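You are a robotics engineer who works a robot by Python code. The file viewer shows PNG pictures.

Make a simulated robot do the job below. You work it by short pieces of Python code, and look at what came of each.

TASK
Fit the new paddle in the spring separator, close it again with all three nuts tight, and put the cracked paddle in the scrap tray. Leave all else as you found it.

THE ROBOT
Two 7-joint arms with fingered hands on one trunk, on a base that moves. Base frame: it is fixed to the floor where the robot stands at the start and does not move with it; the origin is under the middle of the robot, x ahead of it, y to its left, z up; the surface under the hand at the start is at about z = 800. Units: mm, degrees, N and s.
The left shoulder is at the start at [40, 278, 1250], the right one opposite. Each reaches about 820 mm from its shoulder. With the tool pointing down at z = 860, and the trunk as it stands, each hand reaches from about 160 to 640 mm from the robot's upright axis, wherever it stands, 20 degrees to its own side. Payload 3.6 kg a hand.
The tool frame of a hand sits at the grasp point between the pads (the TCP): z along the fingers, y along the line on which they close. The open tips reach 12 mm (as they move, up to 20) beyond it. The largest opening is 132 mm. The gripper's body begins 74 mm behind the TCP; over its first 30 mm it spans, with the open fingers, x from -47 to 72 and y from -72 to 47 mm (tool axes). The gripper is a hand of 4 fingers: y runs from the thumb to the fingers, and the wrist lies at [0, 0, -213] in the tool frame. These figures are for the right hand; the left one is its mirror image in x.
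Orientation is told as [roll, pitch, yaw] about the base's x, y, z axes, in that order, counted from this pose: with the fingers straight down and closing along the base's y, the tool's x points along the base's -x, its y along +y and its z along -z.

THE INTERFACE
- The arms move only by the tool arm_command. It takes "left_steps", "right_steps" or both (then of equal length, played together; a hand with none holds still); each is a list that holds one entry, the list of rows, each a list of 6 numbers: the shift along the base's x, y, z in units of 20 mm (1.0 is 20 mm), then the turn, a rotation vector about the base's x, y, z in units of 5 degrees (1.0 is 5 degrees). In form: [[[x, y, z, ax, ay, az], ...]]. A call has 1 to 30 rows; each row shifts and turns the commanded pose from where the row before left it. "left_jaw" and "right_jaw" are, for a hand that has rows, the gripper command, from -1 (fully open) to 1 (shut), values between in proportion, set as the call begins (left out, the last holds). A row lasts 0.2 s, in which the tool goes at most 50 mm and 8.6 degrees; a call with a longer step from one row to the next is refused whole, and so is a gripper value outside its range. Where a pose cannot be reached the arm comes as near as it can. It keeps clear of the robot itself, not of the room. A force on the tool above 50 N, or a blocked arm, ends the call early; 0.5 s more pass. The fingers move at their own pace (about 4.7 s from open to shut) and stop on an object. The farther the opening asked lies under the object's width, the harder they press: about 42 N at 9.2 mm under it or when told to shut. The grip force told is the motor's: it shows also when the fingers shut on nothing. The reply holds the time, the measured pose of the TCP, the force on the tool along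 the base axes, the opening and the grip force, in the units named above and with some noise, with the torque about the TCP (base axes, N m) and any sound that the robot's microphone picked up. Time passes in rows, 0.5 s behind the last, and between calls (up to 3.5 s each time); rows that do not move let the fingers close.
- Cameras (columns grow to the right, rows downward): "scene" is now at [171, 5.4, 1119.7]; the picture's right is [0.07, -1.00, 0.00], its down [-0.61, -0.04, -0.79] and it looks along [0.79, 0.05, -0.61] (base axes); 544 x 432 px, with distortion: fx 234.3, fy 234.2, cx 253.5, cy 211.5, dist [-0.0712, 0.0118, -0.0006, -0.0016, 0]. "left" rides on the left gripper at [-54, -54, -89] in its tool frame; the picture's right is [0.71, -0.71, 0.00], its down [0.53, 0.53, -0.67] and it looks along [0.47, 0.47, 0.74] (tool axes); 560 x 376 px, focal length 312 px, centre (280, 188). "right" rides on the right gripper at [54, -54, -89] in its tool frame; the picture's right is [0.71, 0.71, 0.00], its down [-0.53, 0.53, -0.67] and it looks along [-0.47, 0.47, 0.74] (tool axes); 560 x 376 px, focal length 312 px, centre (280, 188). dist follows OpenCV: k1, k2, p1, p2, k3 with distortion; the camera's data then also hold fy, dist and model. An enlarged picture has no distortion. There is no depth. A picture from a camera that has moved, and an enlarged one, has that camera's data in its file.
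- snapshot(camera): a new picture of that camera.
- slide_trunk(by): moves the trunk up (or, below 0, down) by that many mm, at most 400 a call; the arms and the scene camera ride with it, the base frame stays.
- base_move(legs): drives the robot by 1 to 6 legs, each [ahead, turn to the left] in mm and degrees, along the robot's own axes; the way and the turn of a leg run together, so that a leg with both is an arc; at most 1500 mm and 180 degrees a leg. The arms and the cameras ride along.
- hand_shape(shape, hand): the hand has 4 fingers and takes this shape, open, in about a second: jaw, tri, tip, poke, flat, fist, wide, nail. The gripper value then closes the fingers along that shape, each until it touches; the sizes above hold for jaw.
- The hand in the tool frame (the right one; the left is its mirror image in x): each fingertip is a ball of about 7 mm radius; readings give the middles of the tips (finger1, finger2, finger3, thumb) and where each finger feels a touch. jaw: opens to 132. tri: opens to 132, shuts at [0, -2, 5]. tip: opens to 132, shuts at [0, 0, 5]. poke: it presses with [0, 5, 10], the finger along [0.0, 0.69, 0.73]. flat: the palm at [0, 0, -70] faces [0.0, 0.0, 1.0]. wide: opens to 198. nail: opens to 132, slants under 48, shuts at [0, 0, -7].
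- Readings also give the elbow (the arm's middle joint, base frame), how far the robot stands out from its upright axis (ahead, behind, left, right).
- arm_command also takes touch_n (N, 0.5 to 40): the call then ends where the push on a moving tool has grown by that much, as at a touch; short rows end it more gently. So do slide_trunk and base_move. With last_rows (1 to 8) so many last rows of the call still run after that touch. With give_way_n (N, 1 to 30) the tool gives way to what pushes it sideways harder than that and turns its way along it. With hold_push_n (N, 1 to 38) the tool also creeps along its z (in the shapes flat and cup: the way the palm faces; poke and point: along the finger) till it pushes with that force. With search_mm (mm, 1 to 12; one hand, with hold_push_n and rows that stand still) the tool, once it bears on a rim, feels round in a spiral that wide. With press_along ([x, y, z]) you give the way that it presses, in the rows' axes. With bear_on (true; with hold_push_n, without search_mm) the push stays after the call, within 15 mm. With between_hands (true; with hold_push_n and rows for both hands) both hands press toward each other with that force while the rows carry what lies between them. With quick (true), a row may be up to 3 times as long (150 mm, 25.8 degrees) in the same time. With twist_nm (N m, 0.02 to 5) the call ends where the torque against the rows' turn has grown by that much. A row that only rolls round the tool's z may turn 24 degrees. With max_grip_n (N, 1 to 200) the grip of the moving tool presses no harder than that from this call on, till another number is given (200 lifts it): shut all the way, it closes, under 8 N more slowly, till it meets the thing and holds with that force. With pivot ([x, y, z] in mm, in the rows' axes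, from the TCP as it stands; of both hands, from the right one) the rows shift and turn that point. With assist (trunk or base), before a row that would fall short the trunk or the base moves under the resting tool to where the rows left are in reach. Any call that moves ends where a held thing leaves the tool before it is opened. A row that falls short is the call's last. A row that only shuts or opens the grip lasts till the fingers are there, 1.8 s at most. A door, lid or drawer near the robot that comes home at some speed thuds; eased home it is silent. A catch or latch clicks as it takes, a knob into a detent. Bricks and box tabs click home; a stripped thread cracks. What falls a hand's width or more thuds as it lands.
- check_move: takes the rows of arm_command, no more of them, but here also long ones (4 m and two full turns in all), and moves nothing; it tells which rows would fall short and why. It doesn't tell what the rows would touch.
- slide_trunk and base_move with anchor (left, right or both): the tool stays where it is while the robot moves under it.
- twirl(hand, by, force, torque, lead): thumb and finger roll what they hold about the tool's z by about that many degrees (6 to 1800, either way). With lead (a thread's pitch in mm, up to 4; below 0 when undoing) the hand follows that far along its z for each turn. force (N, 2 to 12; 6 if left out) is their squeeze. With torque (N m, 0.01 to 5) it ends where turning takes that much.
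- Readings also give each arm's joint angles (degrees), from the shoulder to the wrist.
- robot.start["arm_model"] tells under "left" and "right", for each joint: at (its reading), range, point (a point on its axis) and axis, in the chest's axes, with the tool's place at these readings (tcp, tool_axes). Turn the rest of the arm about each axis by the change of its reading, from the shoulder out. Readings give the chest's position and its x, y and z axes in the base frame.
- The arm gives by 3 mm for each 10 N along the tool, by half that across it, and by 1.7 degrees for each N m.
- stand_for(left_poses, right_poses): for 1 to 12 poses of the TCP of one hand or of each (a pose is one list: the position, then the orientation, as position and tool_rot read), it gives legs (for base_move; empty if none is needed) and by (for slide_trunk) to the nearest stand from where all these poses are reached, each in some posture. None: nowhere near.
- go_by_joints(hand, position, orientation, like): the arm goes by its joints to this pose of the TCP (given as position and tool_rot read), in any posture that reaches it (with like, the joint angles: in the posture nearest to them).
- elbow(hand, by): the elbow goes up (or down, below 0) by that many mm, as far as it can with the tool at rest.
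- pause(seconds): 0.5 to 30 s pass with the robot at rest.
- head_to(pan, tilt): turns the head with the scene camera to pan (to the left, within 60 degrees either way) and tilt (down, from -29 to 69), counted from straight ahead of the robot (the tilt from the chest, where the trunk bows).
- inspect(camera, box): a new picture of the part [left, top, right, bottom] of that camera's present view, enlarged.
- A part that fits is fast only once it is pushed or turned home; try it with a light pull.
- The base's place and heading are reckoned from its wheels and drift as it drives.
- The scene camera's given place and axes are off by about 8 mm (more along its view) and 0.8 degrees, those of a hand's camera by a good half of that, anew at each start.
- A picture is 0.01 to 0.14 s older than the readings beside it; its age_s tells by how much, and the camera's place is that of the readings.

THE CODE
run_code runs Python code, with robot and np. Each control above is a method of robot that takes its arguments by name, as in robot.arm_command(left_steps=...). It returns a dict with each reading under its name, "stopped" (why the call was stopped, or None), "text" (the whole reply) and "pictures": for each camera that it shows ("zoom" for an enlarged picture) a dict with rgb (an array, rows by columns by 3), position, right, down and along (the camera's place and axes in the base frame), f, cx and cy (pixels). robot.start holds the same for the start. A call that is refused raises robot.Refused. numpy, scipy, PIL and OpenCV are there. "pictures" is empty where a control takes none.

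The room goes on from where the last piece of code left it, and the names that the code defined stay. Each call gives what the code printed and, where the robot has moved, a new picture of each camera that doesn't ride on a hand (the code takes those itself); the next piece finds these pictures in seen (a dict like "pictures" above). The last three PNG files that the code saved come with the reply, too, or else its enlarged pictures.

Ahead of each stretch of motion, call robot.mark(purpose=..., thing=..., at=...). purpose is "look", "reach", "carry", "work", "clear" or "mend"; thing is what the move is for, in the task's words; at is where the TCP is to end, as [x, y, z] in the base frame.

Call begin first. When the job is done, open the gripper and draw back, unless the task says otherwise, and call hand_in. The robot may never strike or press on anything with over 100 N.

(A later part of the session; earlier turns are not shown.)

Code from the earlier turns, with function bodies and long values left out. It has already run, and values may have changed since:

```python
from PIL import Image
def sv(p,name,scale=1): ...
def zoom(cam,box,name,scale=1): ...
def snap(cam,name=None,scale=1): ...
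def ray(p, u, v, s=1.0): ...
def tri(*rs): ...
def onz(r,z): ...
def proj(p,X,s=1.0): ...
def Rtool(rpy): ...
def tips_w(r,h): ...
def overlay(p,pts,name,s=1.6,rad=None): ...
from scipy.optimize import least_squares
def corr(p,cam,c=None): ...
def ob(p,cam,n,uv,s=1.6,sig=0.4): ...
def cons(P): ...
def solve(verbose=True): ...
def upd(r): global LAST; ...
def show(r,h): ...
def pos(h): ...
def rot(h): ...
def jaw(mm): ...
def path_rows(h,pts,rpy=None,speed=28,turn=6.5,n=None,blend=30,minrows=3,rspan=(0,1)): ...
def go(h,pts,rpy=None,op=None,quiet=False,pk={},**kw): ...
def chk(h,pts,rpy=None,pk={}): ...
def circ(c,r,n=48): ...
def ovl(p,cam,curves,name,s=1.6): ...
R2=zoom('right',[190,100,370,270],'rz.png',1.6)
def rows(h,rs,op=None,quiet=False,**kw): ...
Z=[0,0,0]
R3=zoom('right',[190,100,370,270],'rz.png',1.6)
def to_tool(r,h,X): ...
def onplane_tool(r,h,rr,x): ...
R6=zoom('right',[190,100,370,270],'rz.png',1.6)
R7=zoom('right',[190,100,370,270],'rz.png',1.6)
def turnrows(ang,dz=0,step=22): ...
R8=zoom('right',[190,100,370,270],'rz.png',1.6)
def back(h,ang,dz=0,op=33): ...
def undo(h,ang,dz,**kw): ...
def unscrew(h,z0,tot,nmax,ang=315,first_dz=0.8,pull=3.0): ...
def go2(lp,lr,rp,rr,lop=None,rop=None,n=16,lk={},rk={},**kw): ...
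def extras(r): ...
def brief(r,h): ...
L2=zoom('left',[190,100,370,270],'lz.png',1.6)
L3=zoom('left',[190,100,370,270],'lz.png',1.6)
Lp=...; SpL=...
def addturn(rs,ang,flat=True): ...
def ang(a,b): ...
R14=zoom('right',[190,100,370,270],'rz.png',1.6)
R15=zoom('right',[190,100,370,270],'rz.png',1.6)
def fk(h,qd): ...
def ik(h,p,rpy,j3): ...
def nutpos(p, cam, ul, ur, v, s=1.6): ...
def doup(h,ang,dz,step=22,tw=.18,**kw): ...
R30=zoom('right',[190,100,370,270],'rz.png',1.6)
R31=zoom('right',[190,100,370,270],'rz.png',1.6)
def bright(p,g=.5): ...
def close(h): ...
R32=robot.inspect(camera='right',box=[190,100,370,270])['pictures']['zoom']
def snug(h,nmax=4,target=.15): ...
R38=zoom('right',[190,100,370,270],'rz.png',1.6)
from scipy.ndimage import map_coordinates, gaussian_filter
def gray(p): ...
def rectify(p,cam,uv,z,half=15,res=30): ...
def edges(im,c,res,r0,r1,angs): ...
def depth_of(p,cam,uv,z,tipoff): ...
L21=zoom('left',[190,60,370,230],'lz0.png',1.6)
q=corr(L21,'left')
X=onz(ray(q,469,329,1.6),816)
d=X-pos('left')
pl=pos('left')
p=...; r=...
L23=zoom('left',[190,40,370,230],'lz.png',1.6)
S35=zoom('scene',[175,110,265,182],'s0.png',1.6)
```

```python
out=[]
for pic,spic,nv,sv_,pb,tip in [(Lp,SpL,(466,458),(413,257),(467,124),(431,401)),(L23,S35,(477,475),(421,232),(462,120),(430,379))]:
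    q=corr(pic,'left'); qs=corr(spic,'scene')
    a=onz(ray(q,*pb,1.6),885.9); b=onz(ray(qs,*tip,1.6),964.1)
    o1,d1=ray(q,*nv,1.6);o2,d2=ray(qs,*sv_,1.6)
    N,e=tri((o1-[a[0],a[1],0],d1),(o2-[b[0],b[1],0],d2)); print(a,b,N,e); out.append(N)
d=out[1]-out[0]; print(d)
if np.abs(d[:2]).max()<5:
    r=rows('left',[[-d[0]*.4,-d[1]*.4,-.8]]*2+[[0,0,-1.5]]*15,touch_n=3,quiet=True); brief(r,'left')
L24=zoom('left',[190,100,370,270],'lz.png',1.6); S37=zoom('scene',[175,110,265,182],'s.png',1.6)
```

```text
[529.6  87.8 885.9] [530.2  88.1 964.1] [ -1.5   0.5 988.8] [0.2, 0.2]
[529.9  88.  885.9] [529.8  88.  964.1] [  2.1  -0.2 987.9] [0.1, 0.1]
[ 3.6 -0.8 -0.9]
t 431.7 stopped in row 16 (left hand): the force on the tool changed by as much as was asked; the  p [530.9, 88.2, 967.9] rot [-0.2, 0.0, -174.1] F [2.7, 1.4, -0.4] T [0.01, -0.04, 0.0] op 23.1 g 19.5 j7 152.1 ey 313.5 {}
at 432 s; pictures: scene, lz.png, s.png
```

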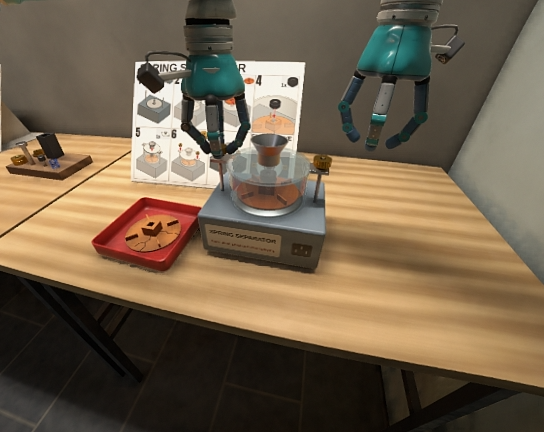

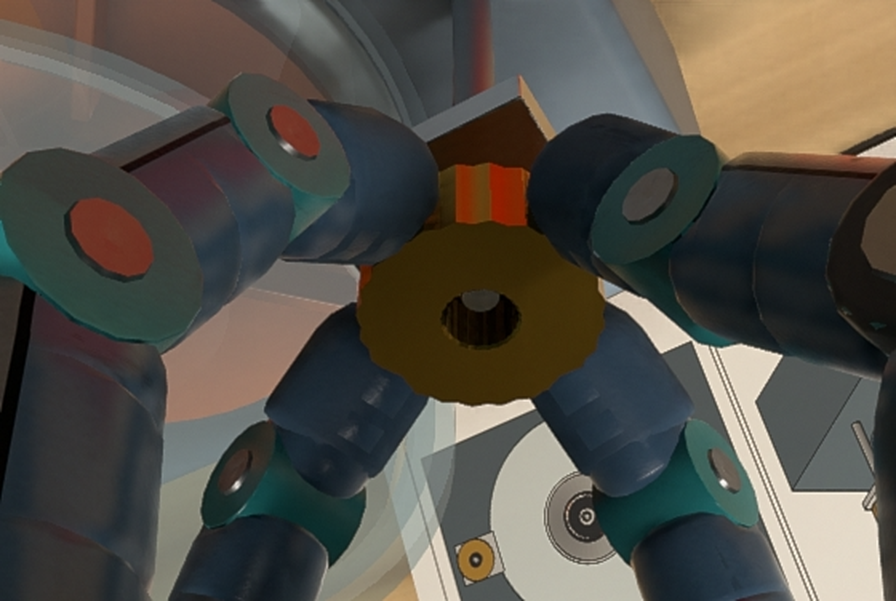

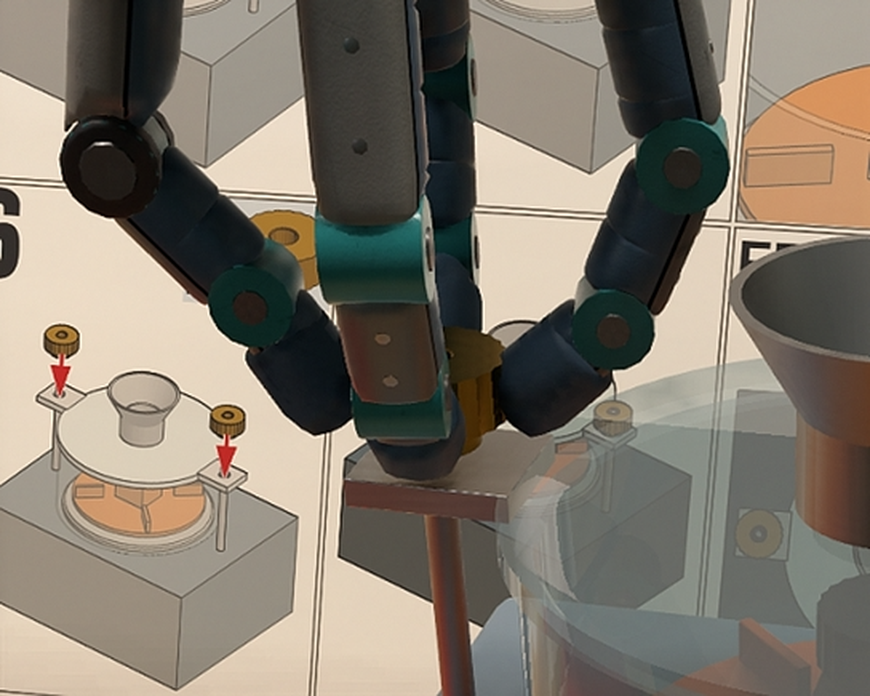

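```python
robot.mark(purpose='work',thing='left brass nut',at=[530.5,88.5,965])
r=rows('left',[[.5,.3,-.8]]+turnrows(-315,-1.2,step=18)+[Z,Z],twist_nm=.18,quiet=True); brief(r,'left'); inL=315; ims=[close('left')]
for i in range(3):
    if r['stopped'] or extras(r): break
    zexp=969.3-inL/360
    r=back('left',315,float(np.clip(.7*(zexp-r['left_position'][2]),-1,2))+(.7 if i==0 else 0))
    if r['stopped'] or extras(r): break
    r=doup('left',315,-.9,step=22 if i<2 else 18,tw=.15); inL+=315; ims.append(close('left'))
Image.fromarray(np.hstack([bright(p,.6)[120:300,210:400] for p in ims])).save('seq.png')
L25=zoom('left',[190,100,370,270],'lz.png',1.6)
```

```text
t 436.6  p [530.5, 87.1, 966.9] rot [-0.1, -0.1, -129.4] F [-0.64, 0.39, 3.55] T [-0.02, -0.01, -0.01] op 23.2 g 20.2 j7 -162.0 ey 312.4 {}
t 441.3  p [530.2, 87.1, 967.0] rot [0.0, 0.0, -174.0] F [-0.3, -0.3, -0.5] T [-0.03, -0.02, 0.01] op 32.7 g 0.1 j7 152.4 ey 308.7 {}
t 446.1  p [529.0, 87.8, 964.9] rot [-0.1, -0.2, -129.0] F [0.0, -2.3, 1.1] T [0.02, 0.01, 0.03] op 21.9 g 19.9 j7 -161.6 ey 312.8 {}
t 451.0  p [529.1, 89.2, 966.4] rot [-0.2, 0.0, -173.8] F [-0.3, 0.0, 0.6] T [-0.03, 0.01, -0.02] op 32.8 g 0.1 j7 152.5 ey 309.1 {}
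t 455.9  p [529.9, 86.9, 965.6] rot [-0.1, -0.2, -129.2] F [0.3, -3.1, -0.1] T [-0.04, 0.04, -0.01] op 22.1 g 16.1 j7 -161.6 ey 315.5 {}
t 460.8  p [530.3, 88.7, 967.6] rot [-0.1, 0.2, -173.8] F [-0.4, 0.4, -0.5] T [0.03, 0.04, -0.04] op 32.3 g 0.2 j7 152.7 ey 310.4 {}
t 466.3  p [529.5, 87.6, 965.0] rot [0.1, 0.2, -129.1] F [-1.3, -1.0, -0.7] T [-0.02, -0.03, 0.02] op 23.1 g 20.4 j7 -161.3 ey 317.4 {}
at 466 s; pictures: scene, seq.png, lz.png
```

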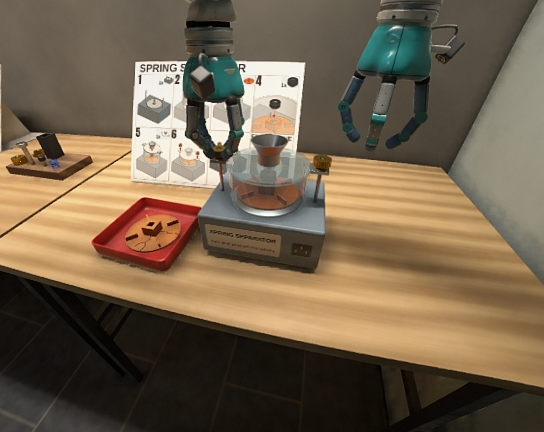

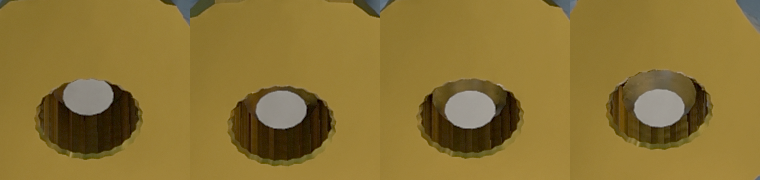

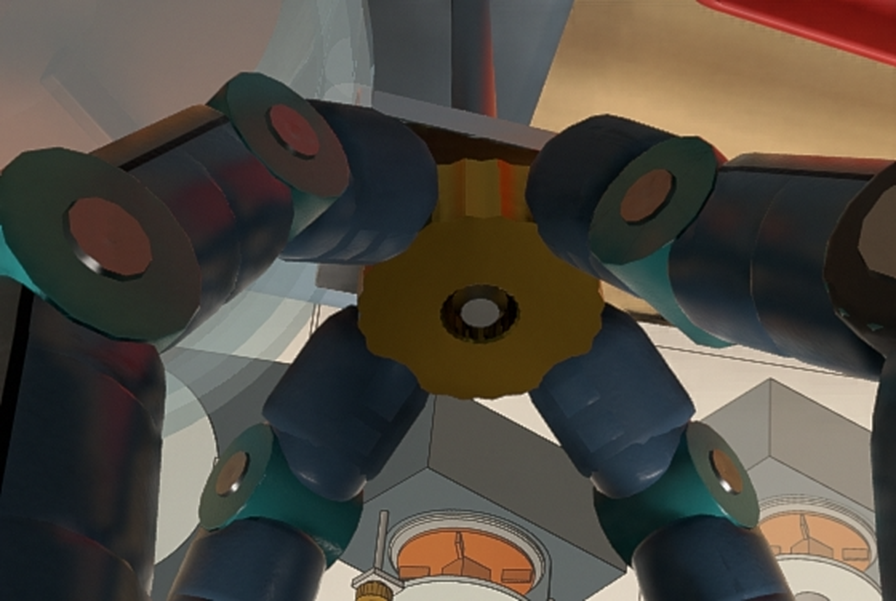

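```python
print(depth_of(L25,'left',(480,314),964.6,-.2))
r=back('left',315,-.5)
r=rows('left',[Z,Z,Z]+[[0,0,-.03,0,0,-14]]*10+[[0,0,-.02,0,0,-7]]*11,op=0,twist_nm=.13,quiet=True); brief(r,'left'); print(r['stopped'])
L26=zoom('left',[190,100,370,270],'lz.png',1.6)
S38=zoom('scene',[205,110,340,218],'s.png',1.6)
```

```text
{'depth': np.float64(0.251), 'deg': 90, 'side': np.float64(-0.012), 'R': np.float64(13.04), 'rt': np.float64(2.05), 'inl': 194}
t 471.1  p [528.4, 88.5, 967.0] rot [0.0, 0.3, -173.8] F [-0.1, 0.1, 0.1] T [-0.02, 0.02, 0.03] op 32.6 g 0.0 j7 153.0 ey 316.1 {}
t 476.9  p [529.8, 86.5, 965.3] rot [-0.3, 0.2, -31.4] F [2.7, -1.3, 0.9] T [-0.03, -0.01, 0.05] op 22.6 g 19.9 j7 -64.1 ey 312.0 {}
None
at 477 s; pictures: scene, lz.png, s.png
```

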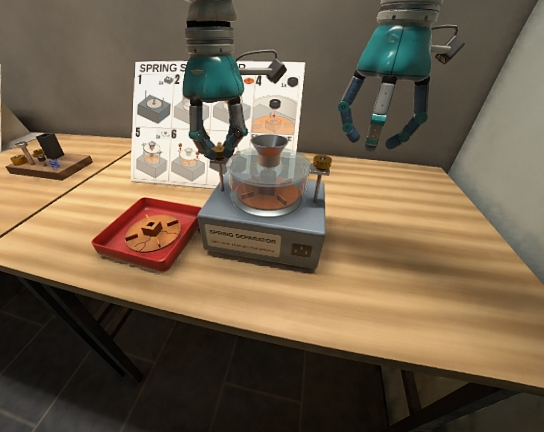

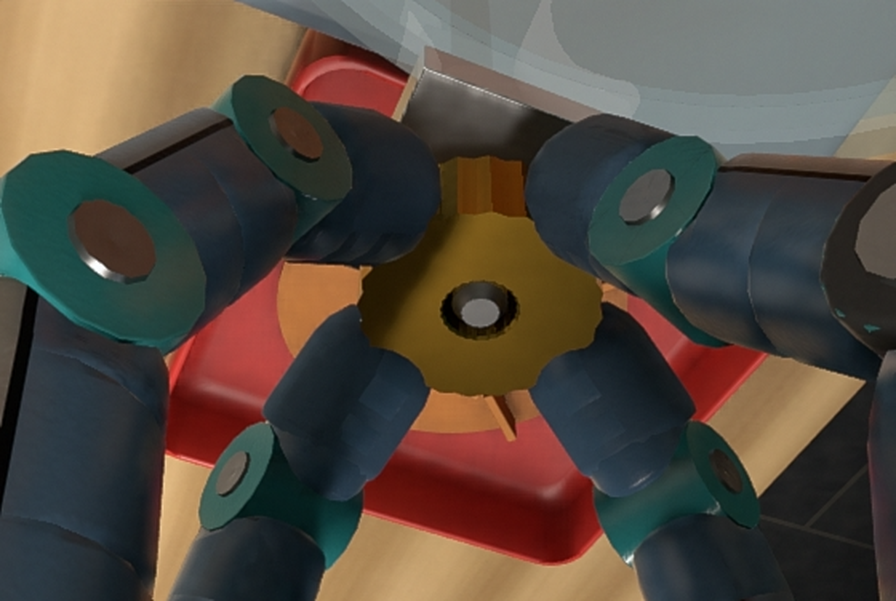

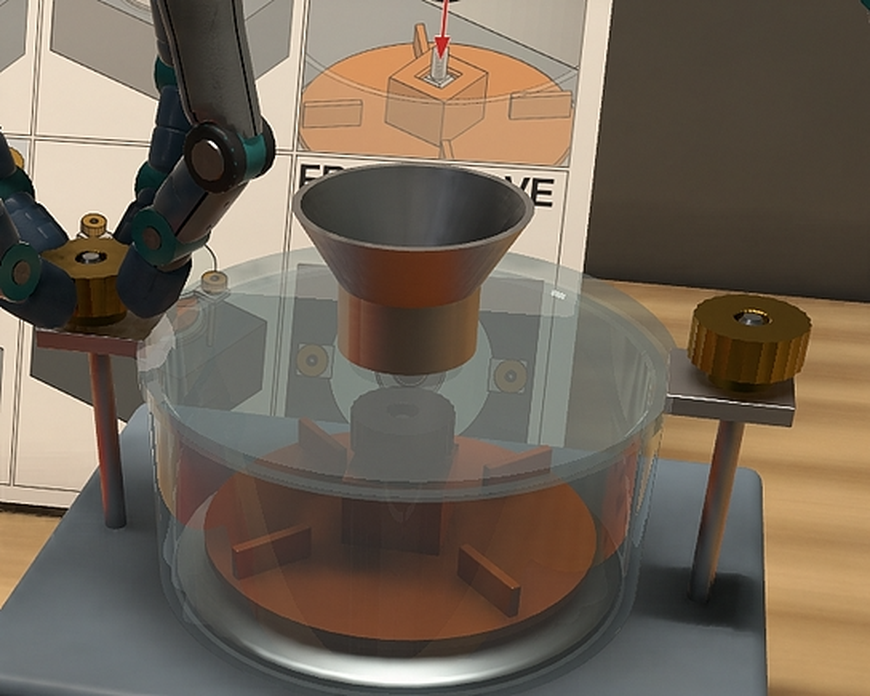

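```python
print(depth_of(L26,'left',(480,311),964.1,.3))
snug('left',3)
L27=zoom('left',[190,100,370,270],'lz.png',1.6)
S38=zoom('scene',[205,110,340,218],'s.png',1.6)
print(depth_of(L27,'left',(480,311),964.1,.4))
```

```text
{'depth': np.float64(-0.321), 'deg': -115, 'side': np.float64(-0.017), 'R': np.float64(12.94), 'rt': np.float64(2.04), 'inl': 185}
t 478.1  p [529.5, 86.6, 965.3] rot [-0.3, 0.1, -48.8] F [2.7, -3.0, -0.8] T [-0.05, 0.0, 0.08] op 22.1 g 19.6 j7 -81.7 ey 309.0 {}
t 479.5  p [529.3, 86.7, 965.2] rot [-0.4, 0.0, -66.0] F [0.0, -4.1, -0.6] T [-0.01, -0.01, 0.12] op 22.6 g 19.9 j7 -98.9 ey 313.2 {}
t 480.3  p [530.2, 86.7, 965.0] rot [-0.3, 0.1, -74.8] F [1.0, -2.1, 0.2] T [-0.01, 0.02, 0.1] op 22.6 g 19.6 j7 -107.4 ey 313.5 {}
{'depth': np.float64(-0.506), 'deg': -182, 'side': np.float64(0.014), 'R': np.float64(12.86), 'rt': np.float64(1.98), 'inl': 206}
at 480 s; pictures: scene, lz.png, s.png
```

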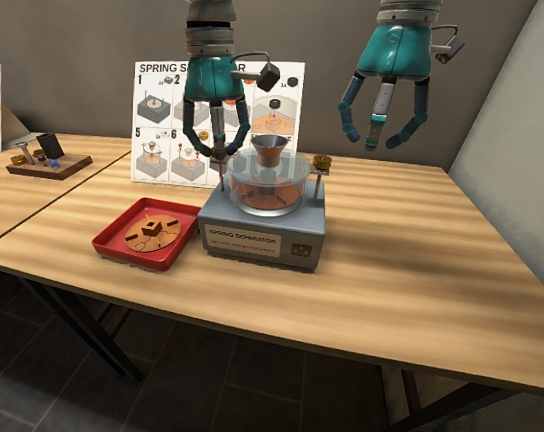

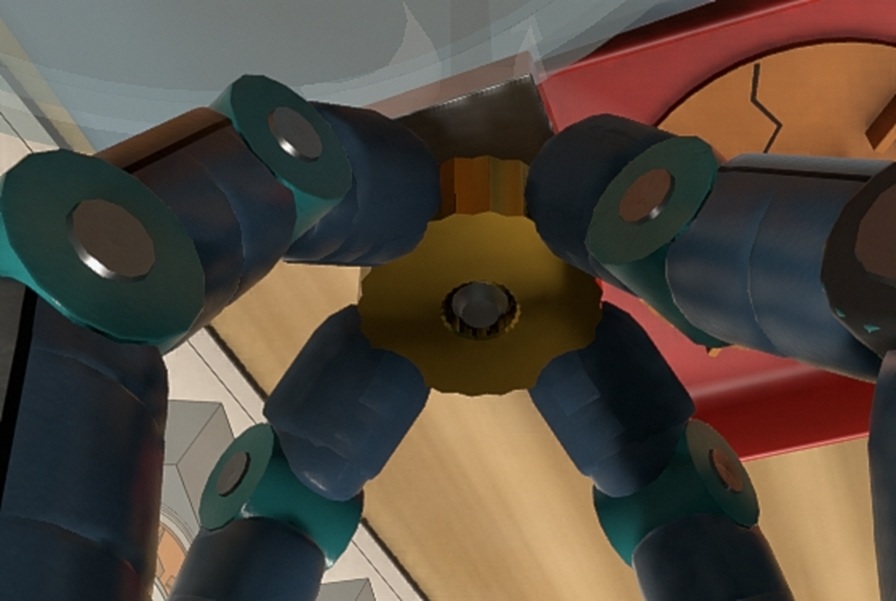

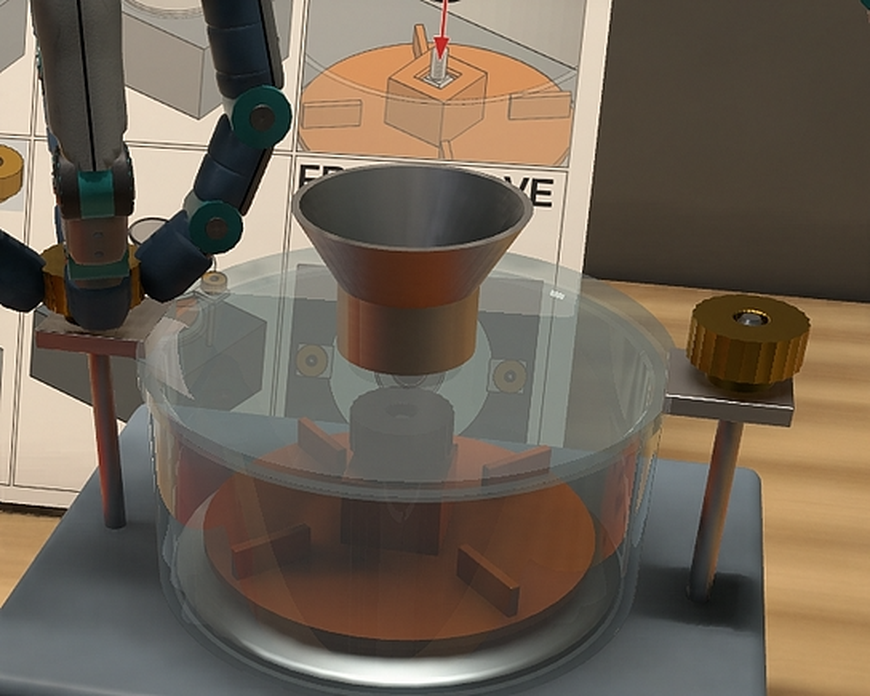

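```python
r=rows('left',[[0,.07,0,0,0,-4]]*7,twist_nm=.15,quiet=True); brief(r,'left')
if not r['stopped'] and not extras(r) and r['left_wrist_torque'][2]<.145:
    r=rows('left',[[0,0,0,0,0,-4]]*3,twist_nm=.15,quiet=True); brief(r,'left')
L27=zoom('left',[190,100,370,270],'lz.png',1.6)
print(depth_of(L27,'left',(480,311),964.1,.4))
```

```text
t 482.2  p [529.9, 87.2, 965.0] rot [-0.4, -0.1, -102.9] F [0.1, -3.1, -0.5] T [0.0, 0.01, 0.1] op 22.6 g 20.0 j7 -135.7 ey 313.2 {}
t 483.4  p [529.4, 87.7, 965.2] rot [0.1, -0.1, -114.7] F [0.2, -3.5, -1.0] T [-0.04, 0.04, 0.19] op 22.6 g 19.5 j7 -147.2 ey 315.7 {}
{'depth': np.float64(-0.578), 'deg': -208, 'side': np.float64(0.019), 'R': np.float64(12.8), 'rt': np.float64(2.02), 'inl': 187}
at 483 s; pictures: scene, lz.png
```

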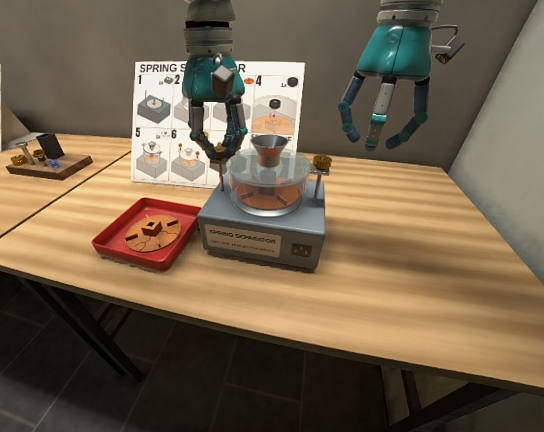

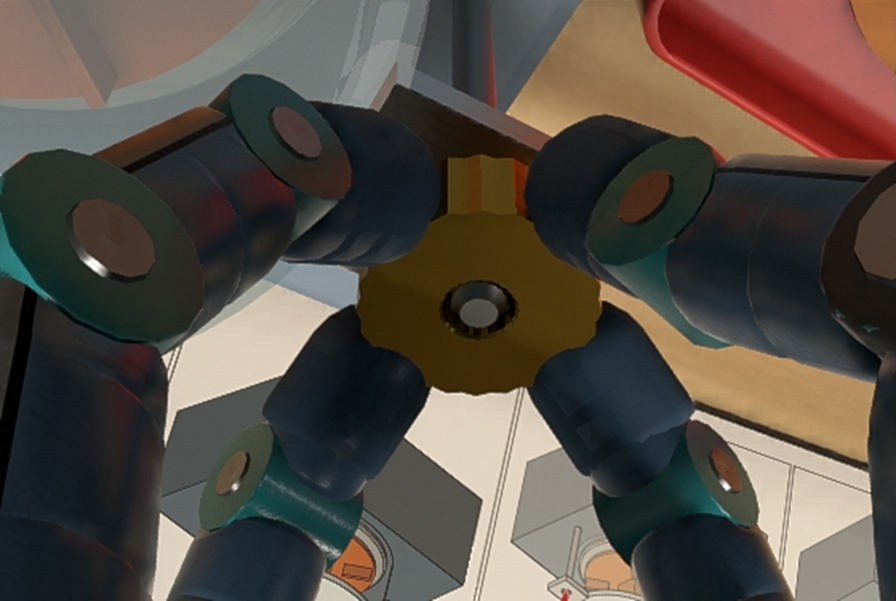

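```python
robot.mark(purpose='clear',thing='left brass nut',at=[440,250,1050])
r=rows('left',[Z,Z],op=34,quiet=True); brief(r,'left'); p=pos('left')
robot.mark(purpose='reach',thing='right brass nut',at=[506.3,-70.2,964.5])
r=go2([[p[0],p[1]+1,1005],[440,250,1050]],None,[[506.3,-70.2,1000],[506.3,-70.2,984]],[0,0,66.3],n=10,lk=dict(blend=18),rk=dict(blend=8))
R39=zoom('right',[190,60,370,230],'rz.png',1.6)
```

```text
t 484.8  p [531.1, 88.5, 966.5] rot [0.0, 0.0, -115.0] F [0.21, -0.78, -1.33] T [0.0, 0.03, 0.01] op 33.8 g 0.1 j7 -147.4 ey 316.9 {}
t 487.3  p [437.8, 250.2, 1050.2] rot [0.0, -0.1, -115.1] F [-0.4, -0.4, 0.6] T [0.01, 0.0, -0.02] op 34.0 g 0.0 j7 -144.1 ey 486.9 {}
t 487.3  p [506.1, -70.2, 983.8] rot [0.1, 0.0, 66.3] F [-0.2, 0.5, -0.1] T [-0.06, -0.03, 0.0] op 33.1 g 0.0 j7 86.0 ey -301.1 {}
at 487 s; pictures: scene, rz.png
```

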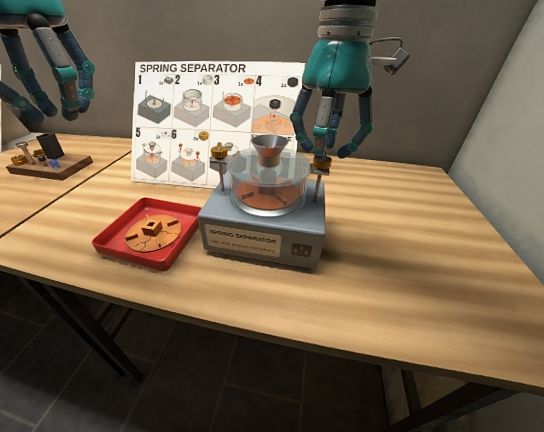

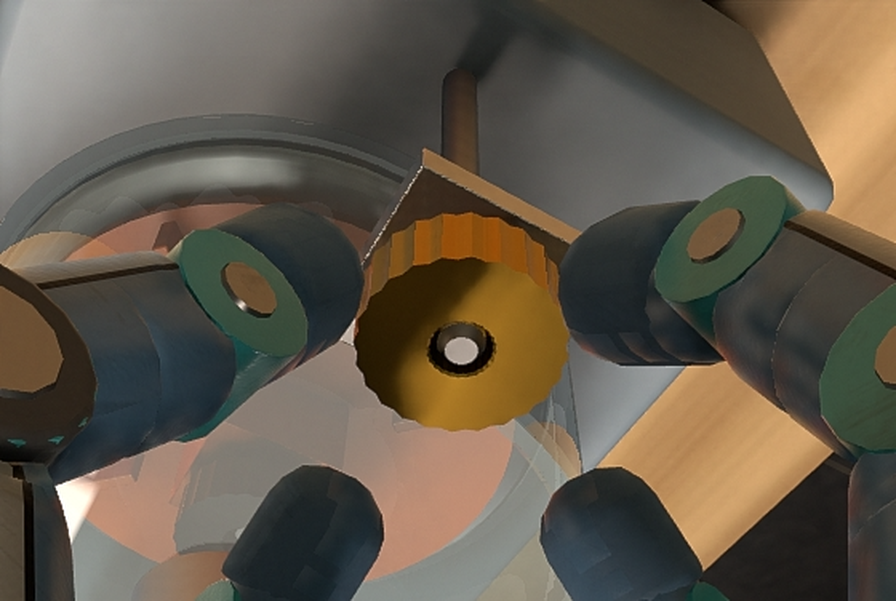

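```python
r=rows('right',[[0,0,-5]]*3+[[0,0,-4.3]],touch_n=4,quiet=True); brief(r,'right')
if not r['stopped']:
    robot.mark(purpose='work',thing='right brass nut',at=[506.3,-70.2,964.5])
    r=rows('right',[Z,Z,Z,Z]+[[0,0,0,0,0,-4]]*4,op=0,max_grip_n=20,twist_nm=.3,quiet=True); brief(r,'right')
    if not r['stopped'] and not extras(r) and r['right_wrist_torque'][2]<.2:
        r=rows('right',[[0,0,0,0,0,-4]]*3,twist_nm=.15,quiet=True); brief(r,'right')
R40=zoom('right',[190,100,370,270],'rz.png',1.6)
S39=zoom('scene',[205,110,340,218],'s.png',1.6)
```

```text
t 488.4  p [506.1, -71.5, 964.2] rot [0.1, 0.0, 66.3] F [-0.1, -0.9, 0.3] T [-0.02, 0.0, 0.02] op 33.1 g 0.0 j7 86.1 ey -299.1 {}
t 491.2  p [506.0, -70.6, 963.9] rot [0.2, 0.0, 50.4] F [0.2, 1.4, -0.2] T [0.02, 0.04, 0.11] op 21.5 g 19.9 j7 101.7 ey -299.1 {}
t 492.1  p [505.8, -70.6, 963.9] rot [0.1, 0.0, 38.4] F [-0.2, -0.2, 0.6] T [0.01, -0.05, 0.11] op 21.5 g 20.1 j7 113.8 ey -302.6 {}
at 492 s; pictures: scene, rz.png, s.png
```

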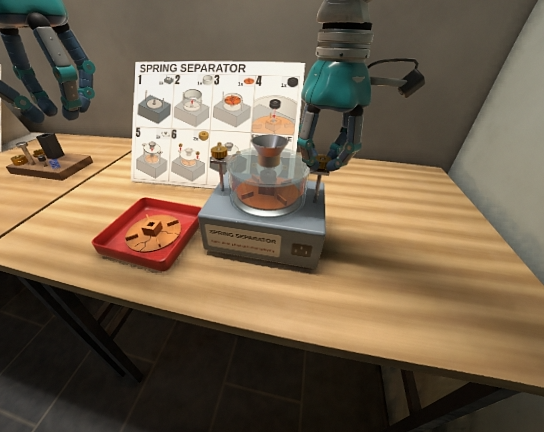

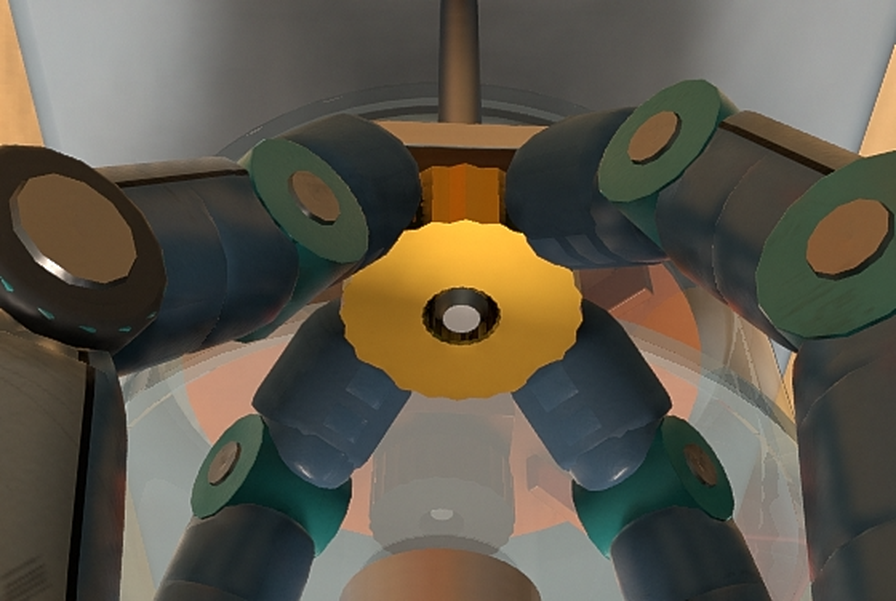

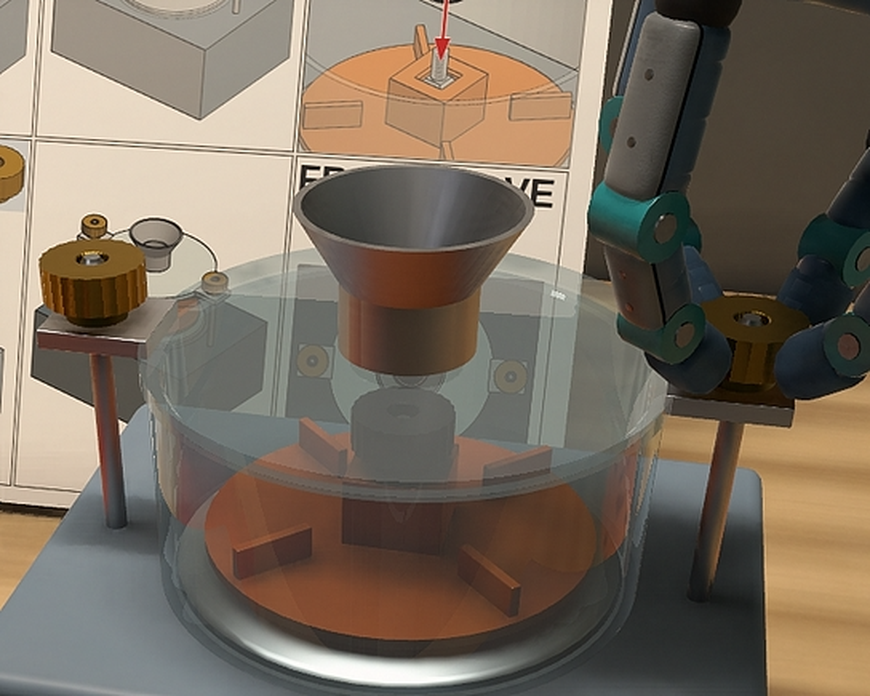

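```python
print(depth_of(R40,'right',(462,316),964.1,.4))
r=rows('right',[[0,0,0,0,0,-4]]*7,twist_nm=.12,quiet=True); brief(r,'right')
if not r['stopped'] and not extras(r) and r['right_wrist_torque'][2]<.18:
    r=rows('right',[[0,0,0,0,0,-4]]*5,twist_nm=.12,quiet=True); brief(r,'right')
R41=zoom('right',[190,100,370,270],'rz.png',1.6)
print(depth_of(R41,'right',(462,316),964.1,.4))
```

```text
{'depth': np.float64(-0.372), 'deg': -134, 'side': np.float64(0.012), 'R': np.float64(13.04), 'rt': np.float64(2.04), 'inl': 226}
t 493.9  p [505.5, -70.4, 963.8] rot [-0.1, 0.1, 10.5] F [-0.6, 0.1, -0.3] T [0.03, -0.02, 0.17] op 20.9 g 19.8 j7 141.3 ey -294.8 {}
t 495.4  p [505.8, -70.3, 963.9] rot [-0.2, 0.2, -9.2] F [-2.3, -0.1, -0.6] T [-0.04, 0.04, 0.27] op 20.9 g 20.0 j7 160.8 ey -290.7 {}
{'depth': np.float64(-0.454), 'deg': -163, 'side': np.float64(-0.0), 'R': np.float64(12.94), 'rt': np.float64(2.03), 'inl': 210}
at 495 s; pictures: scene, rz.png
```

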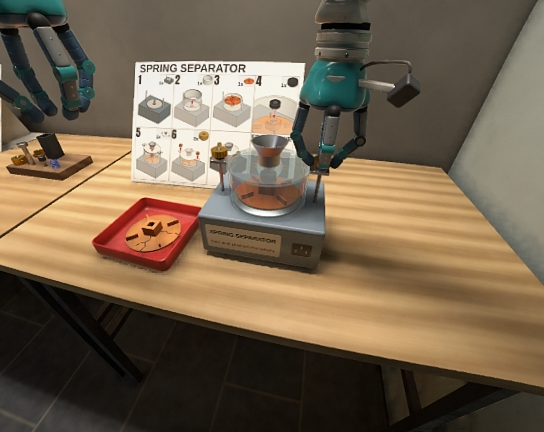

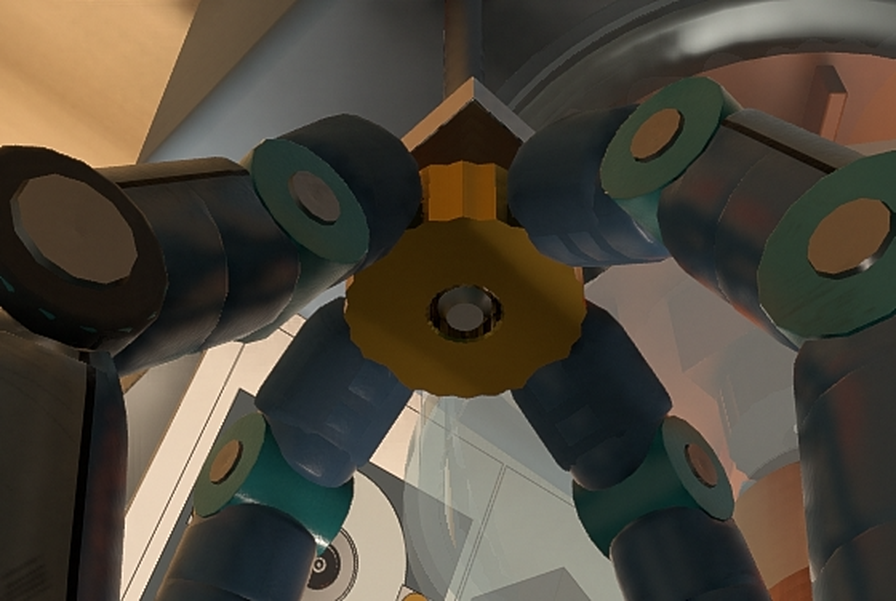

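```python
robot.mark(purpose='clear',thing='right brass nut',at=[505,-140,1090])
r=rows('right',[Z,Z,Z,[0,0,3],[0,0,8],[0,-1,14],[0,-2,18]],op=33,quiet=True); brief(r,'right')
r=go2([[425,255,1065]],None,[[505,-140,1090]],[0,0,0],lop=132,rop=132,n=16)
print(r['stands out'])
F1=zoom('scene',[205,115,340,223],'f1.png',1.6)
F2=zoom('scene',[80,150,345,300],'f2.png',1.6)
F3=zoom('right',[240,0,500,200],'f3.png',1.6)
```

```text
t 498.0  p [505.5, -73.9, 1007.7] rot [-0.2, 0.0, -9.4] F [1.1, 0.1, 0.6] T [0.01, -0.03, 0.0] op 31.7 g 0.0 j7 160.9 ey -302.1 {}
t 501.4  p [424.2, 254.1, 1065.0] rot [0.0, 0.0, -115.0] F [-0.3, 0.1, -0.8] T [0.02, -0.01, -0.02] op 131.6 g 0.0 j7 -142.7 ey 494.2 {}
t 501.4  p [508.1, -139.9, 1090.3] rot [0.1, 0.2, -0.3] F [0.5, 0.4, 0.2] T [-0.02, 0.05, -0.01] op 131.2 g 0.0 j7 146.9 ey -361.3 {}
[587.0, 260.0, 562.0, 437.0]
at 501 s; pictures: scene, f1.png, f2.png, f3.png
```

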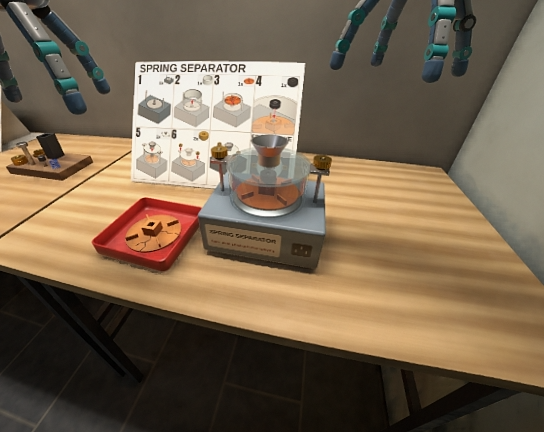

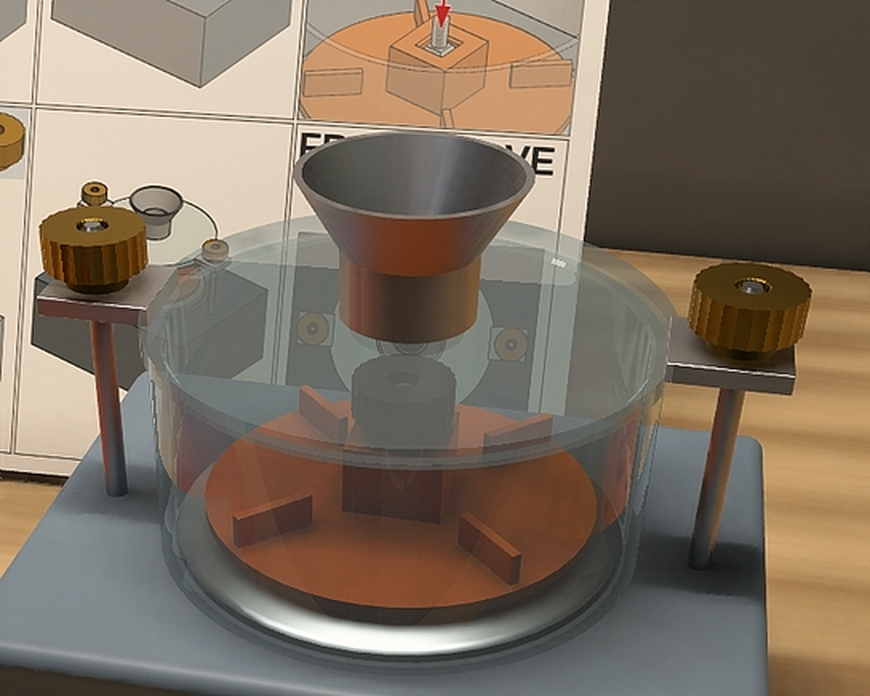

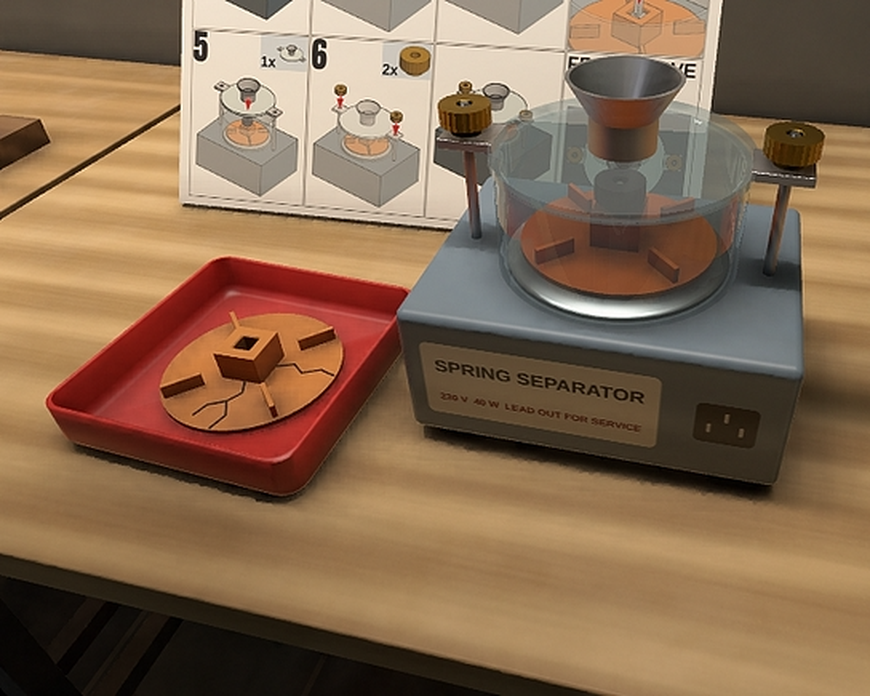

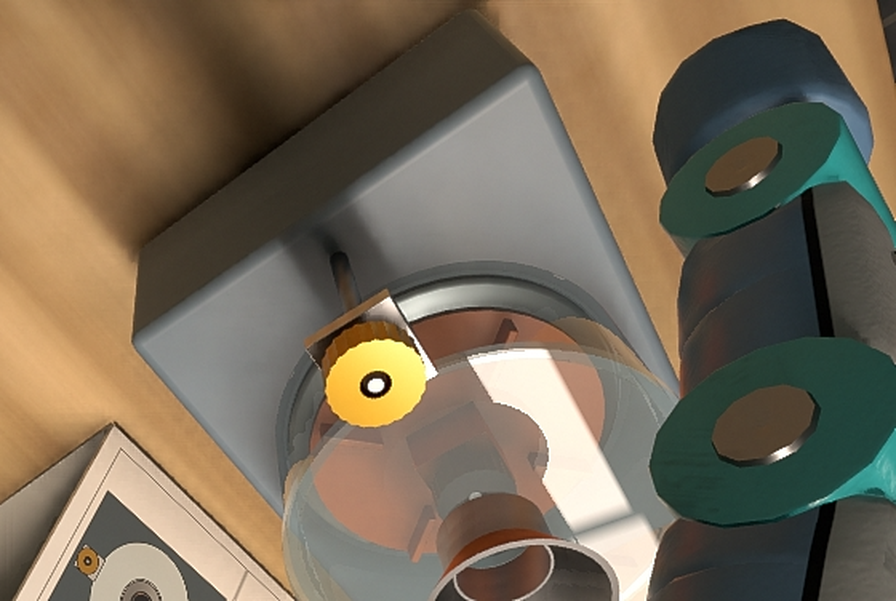

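Request:
hand_in()

```text
Handed in.
```

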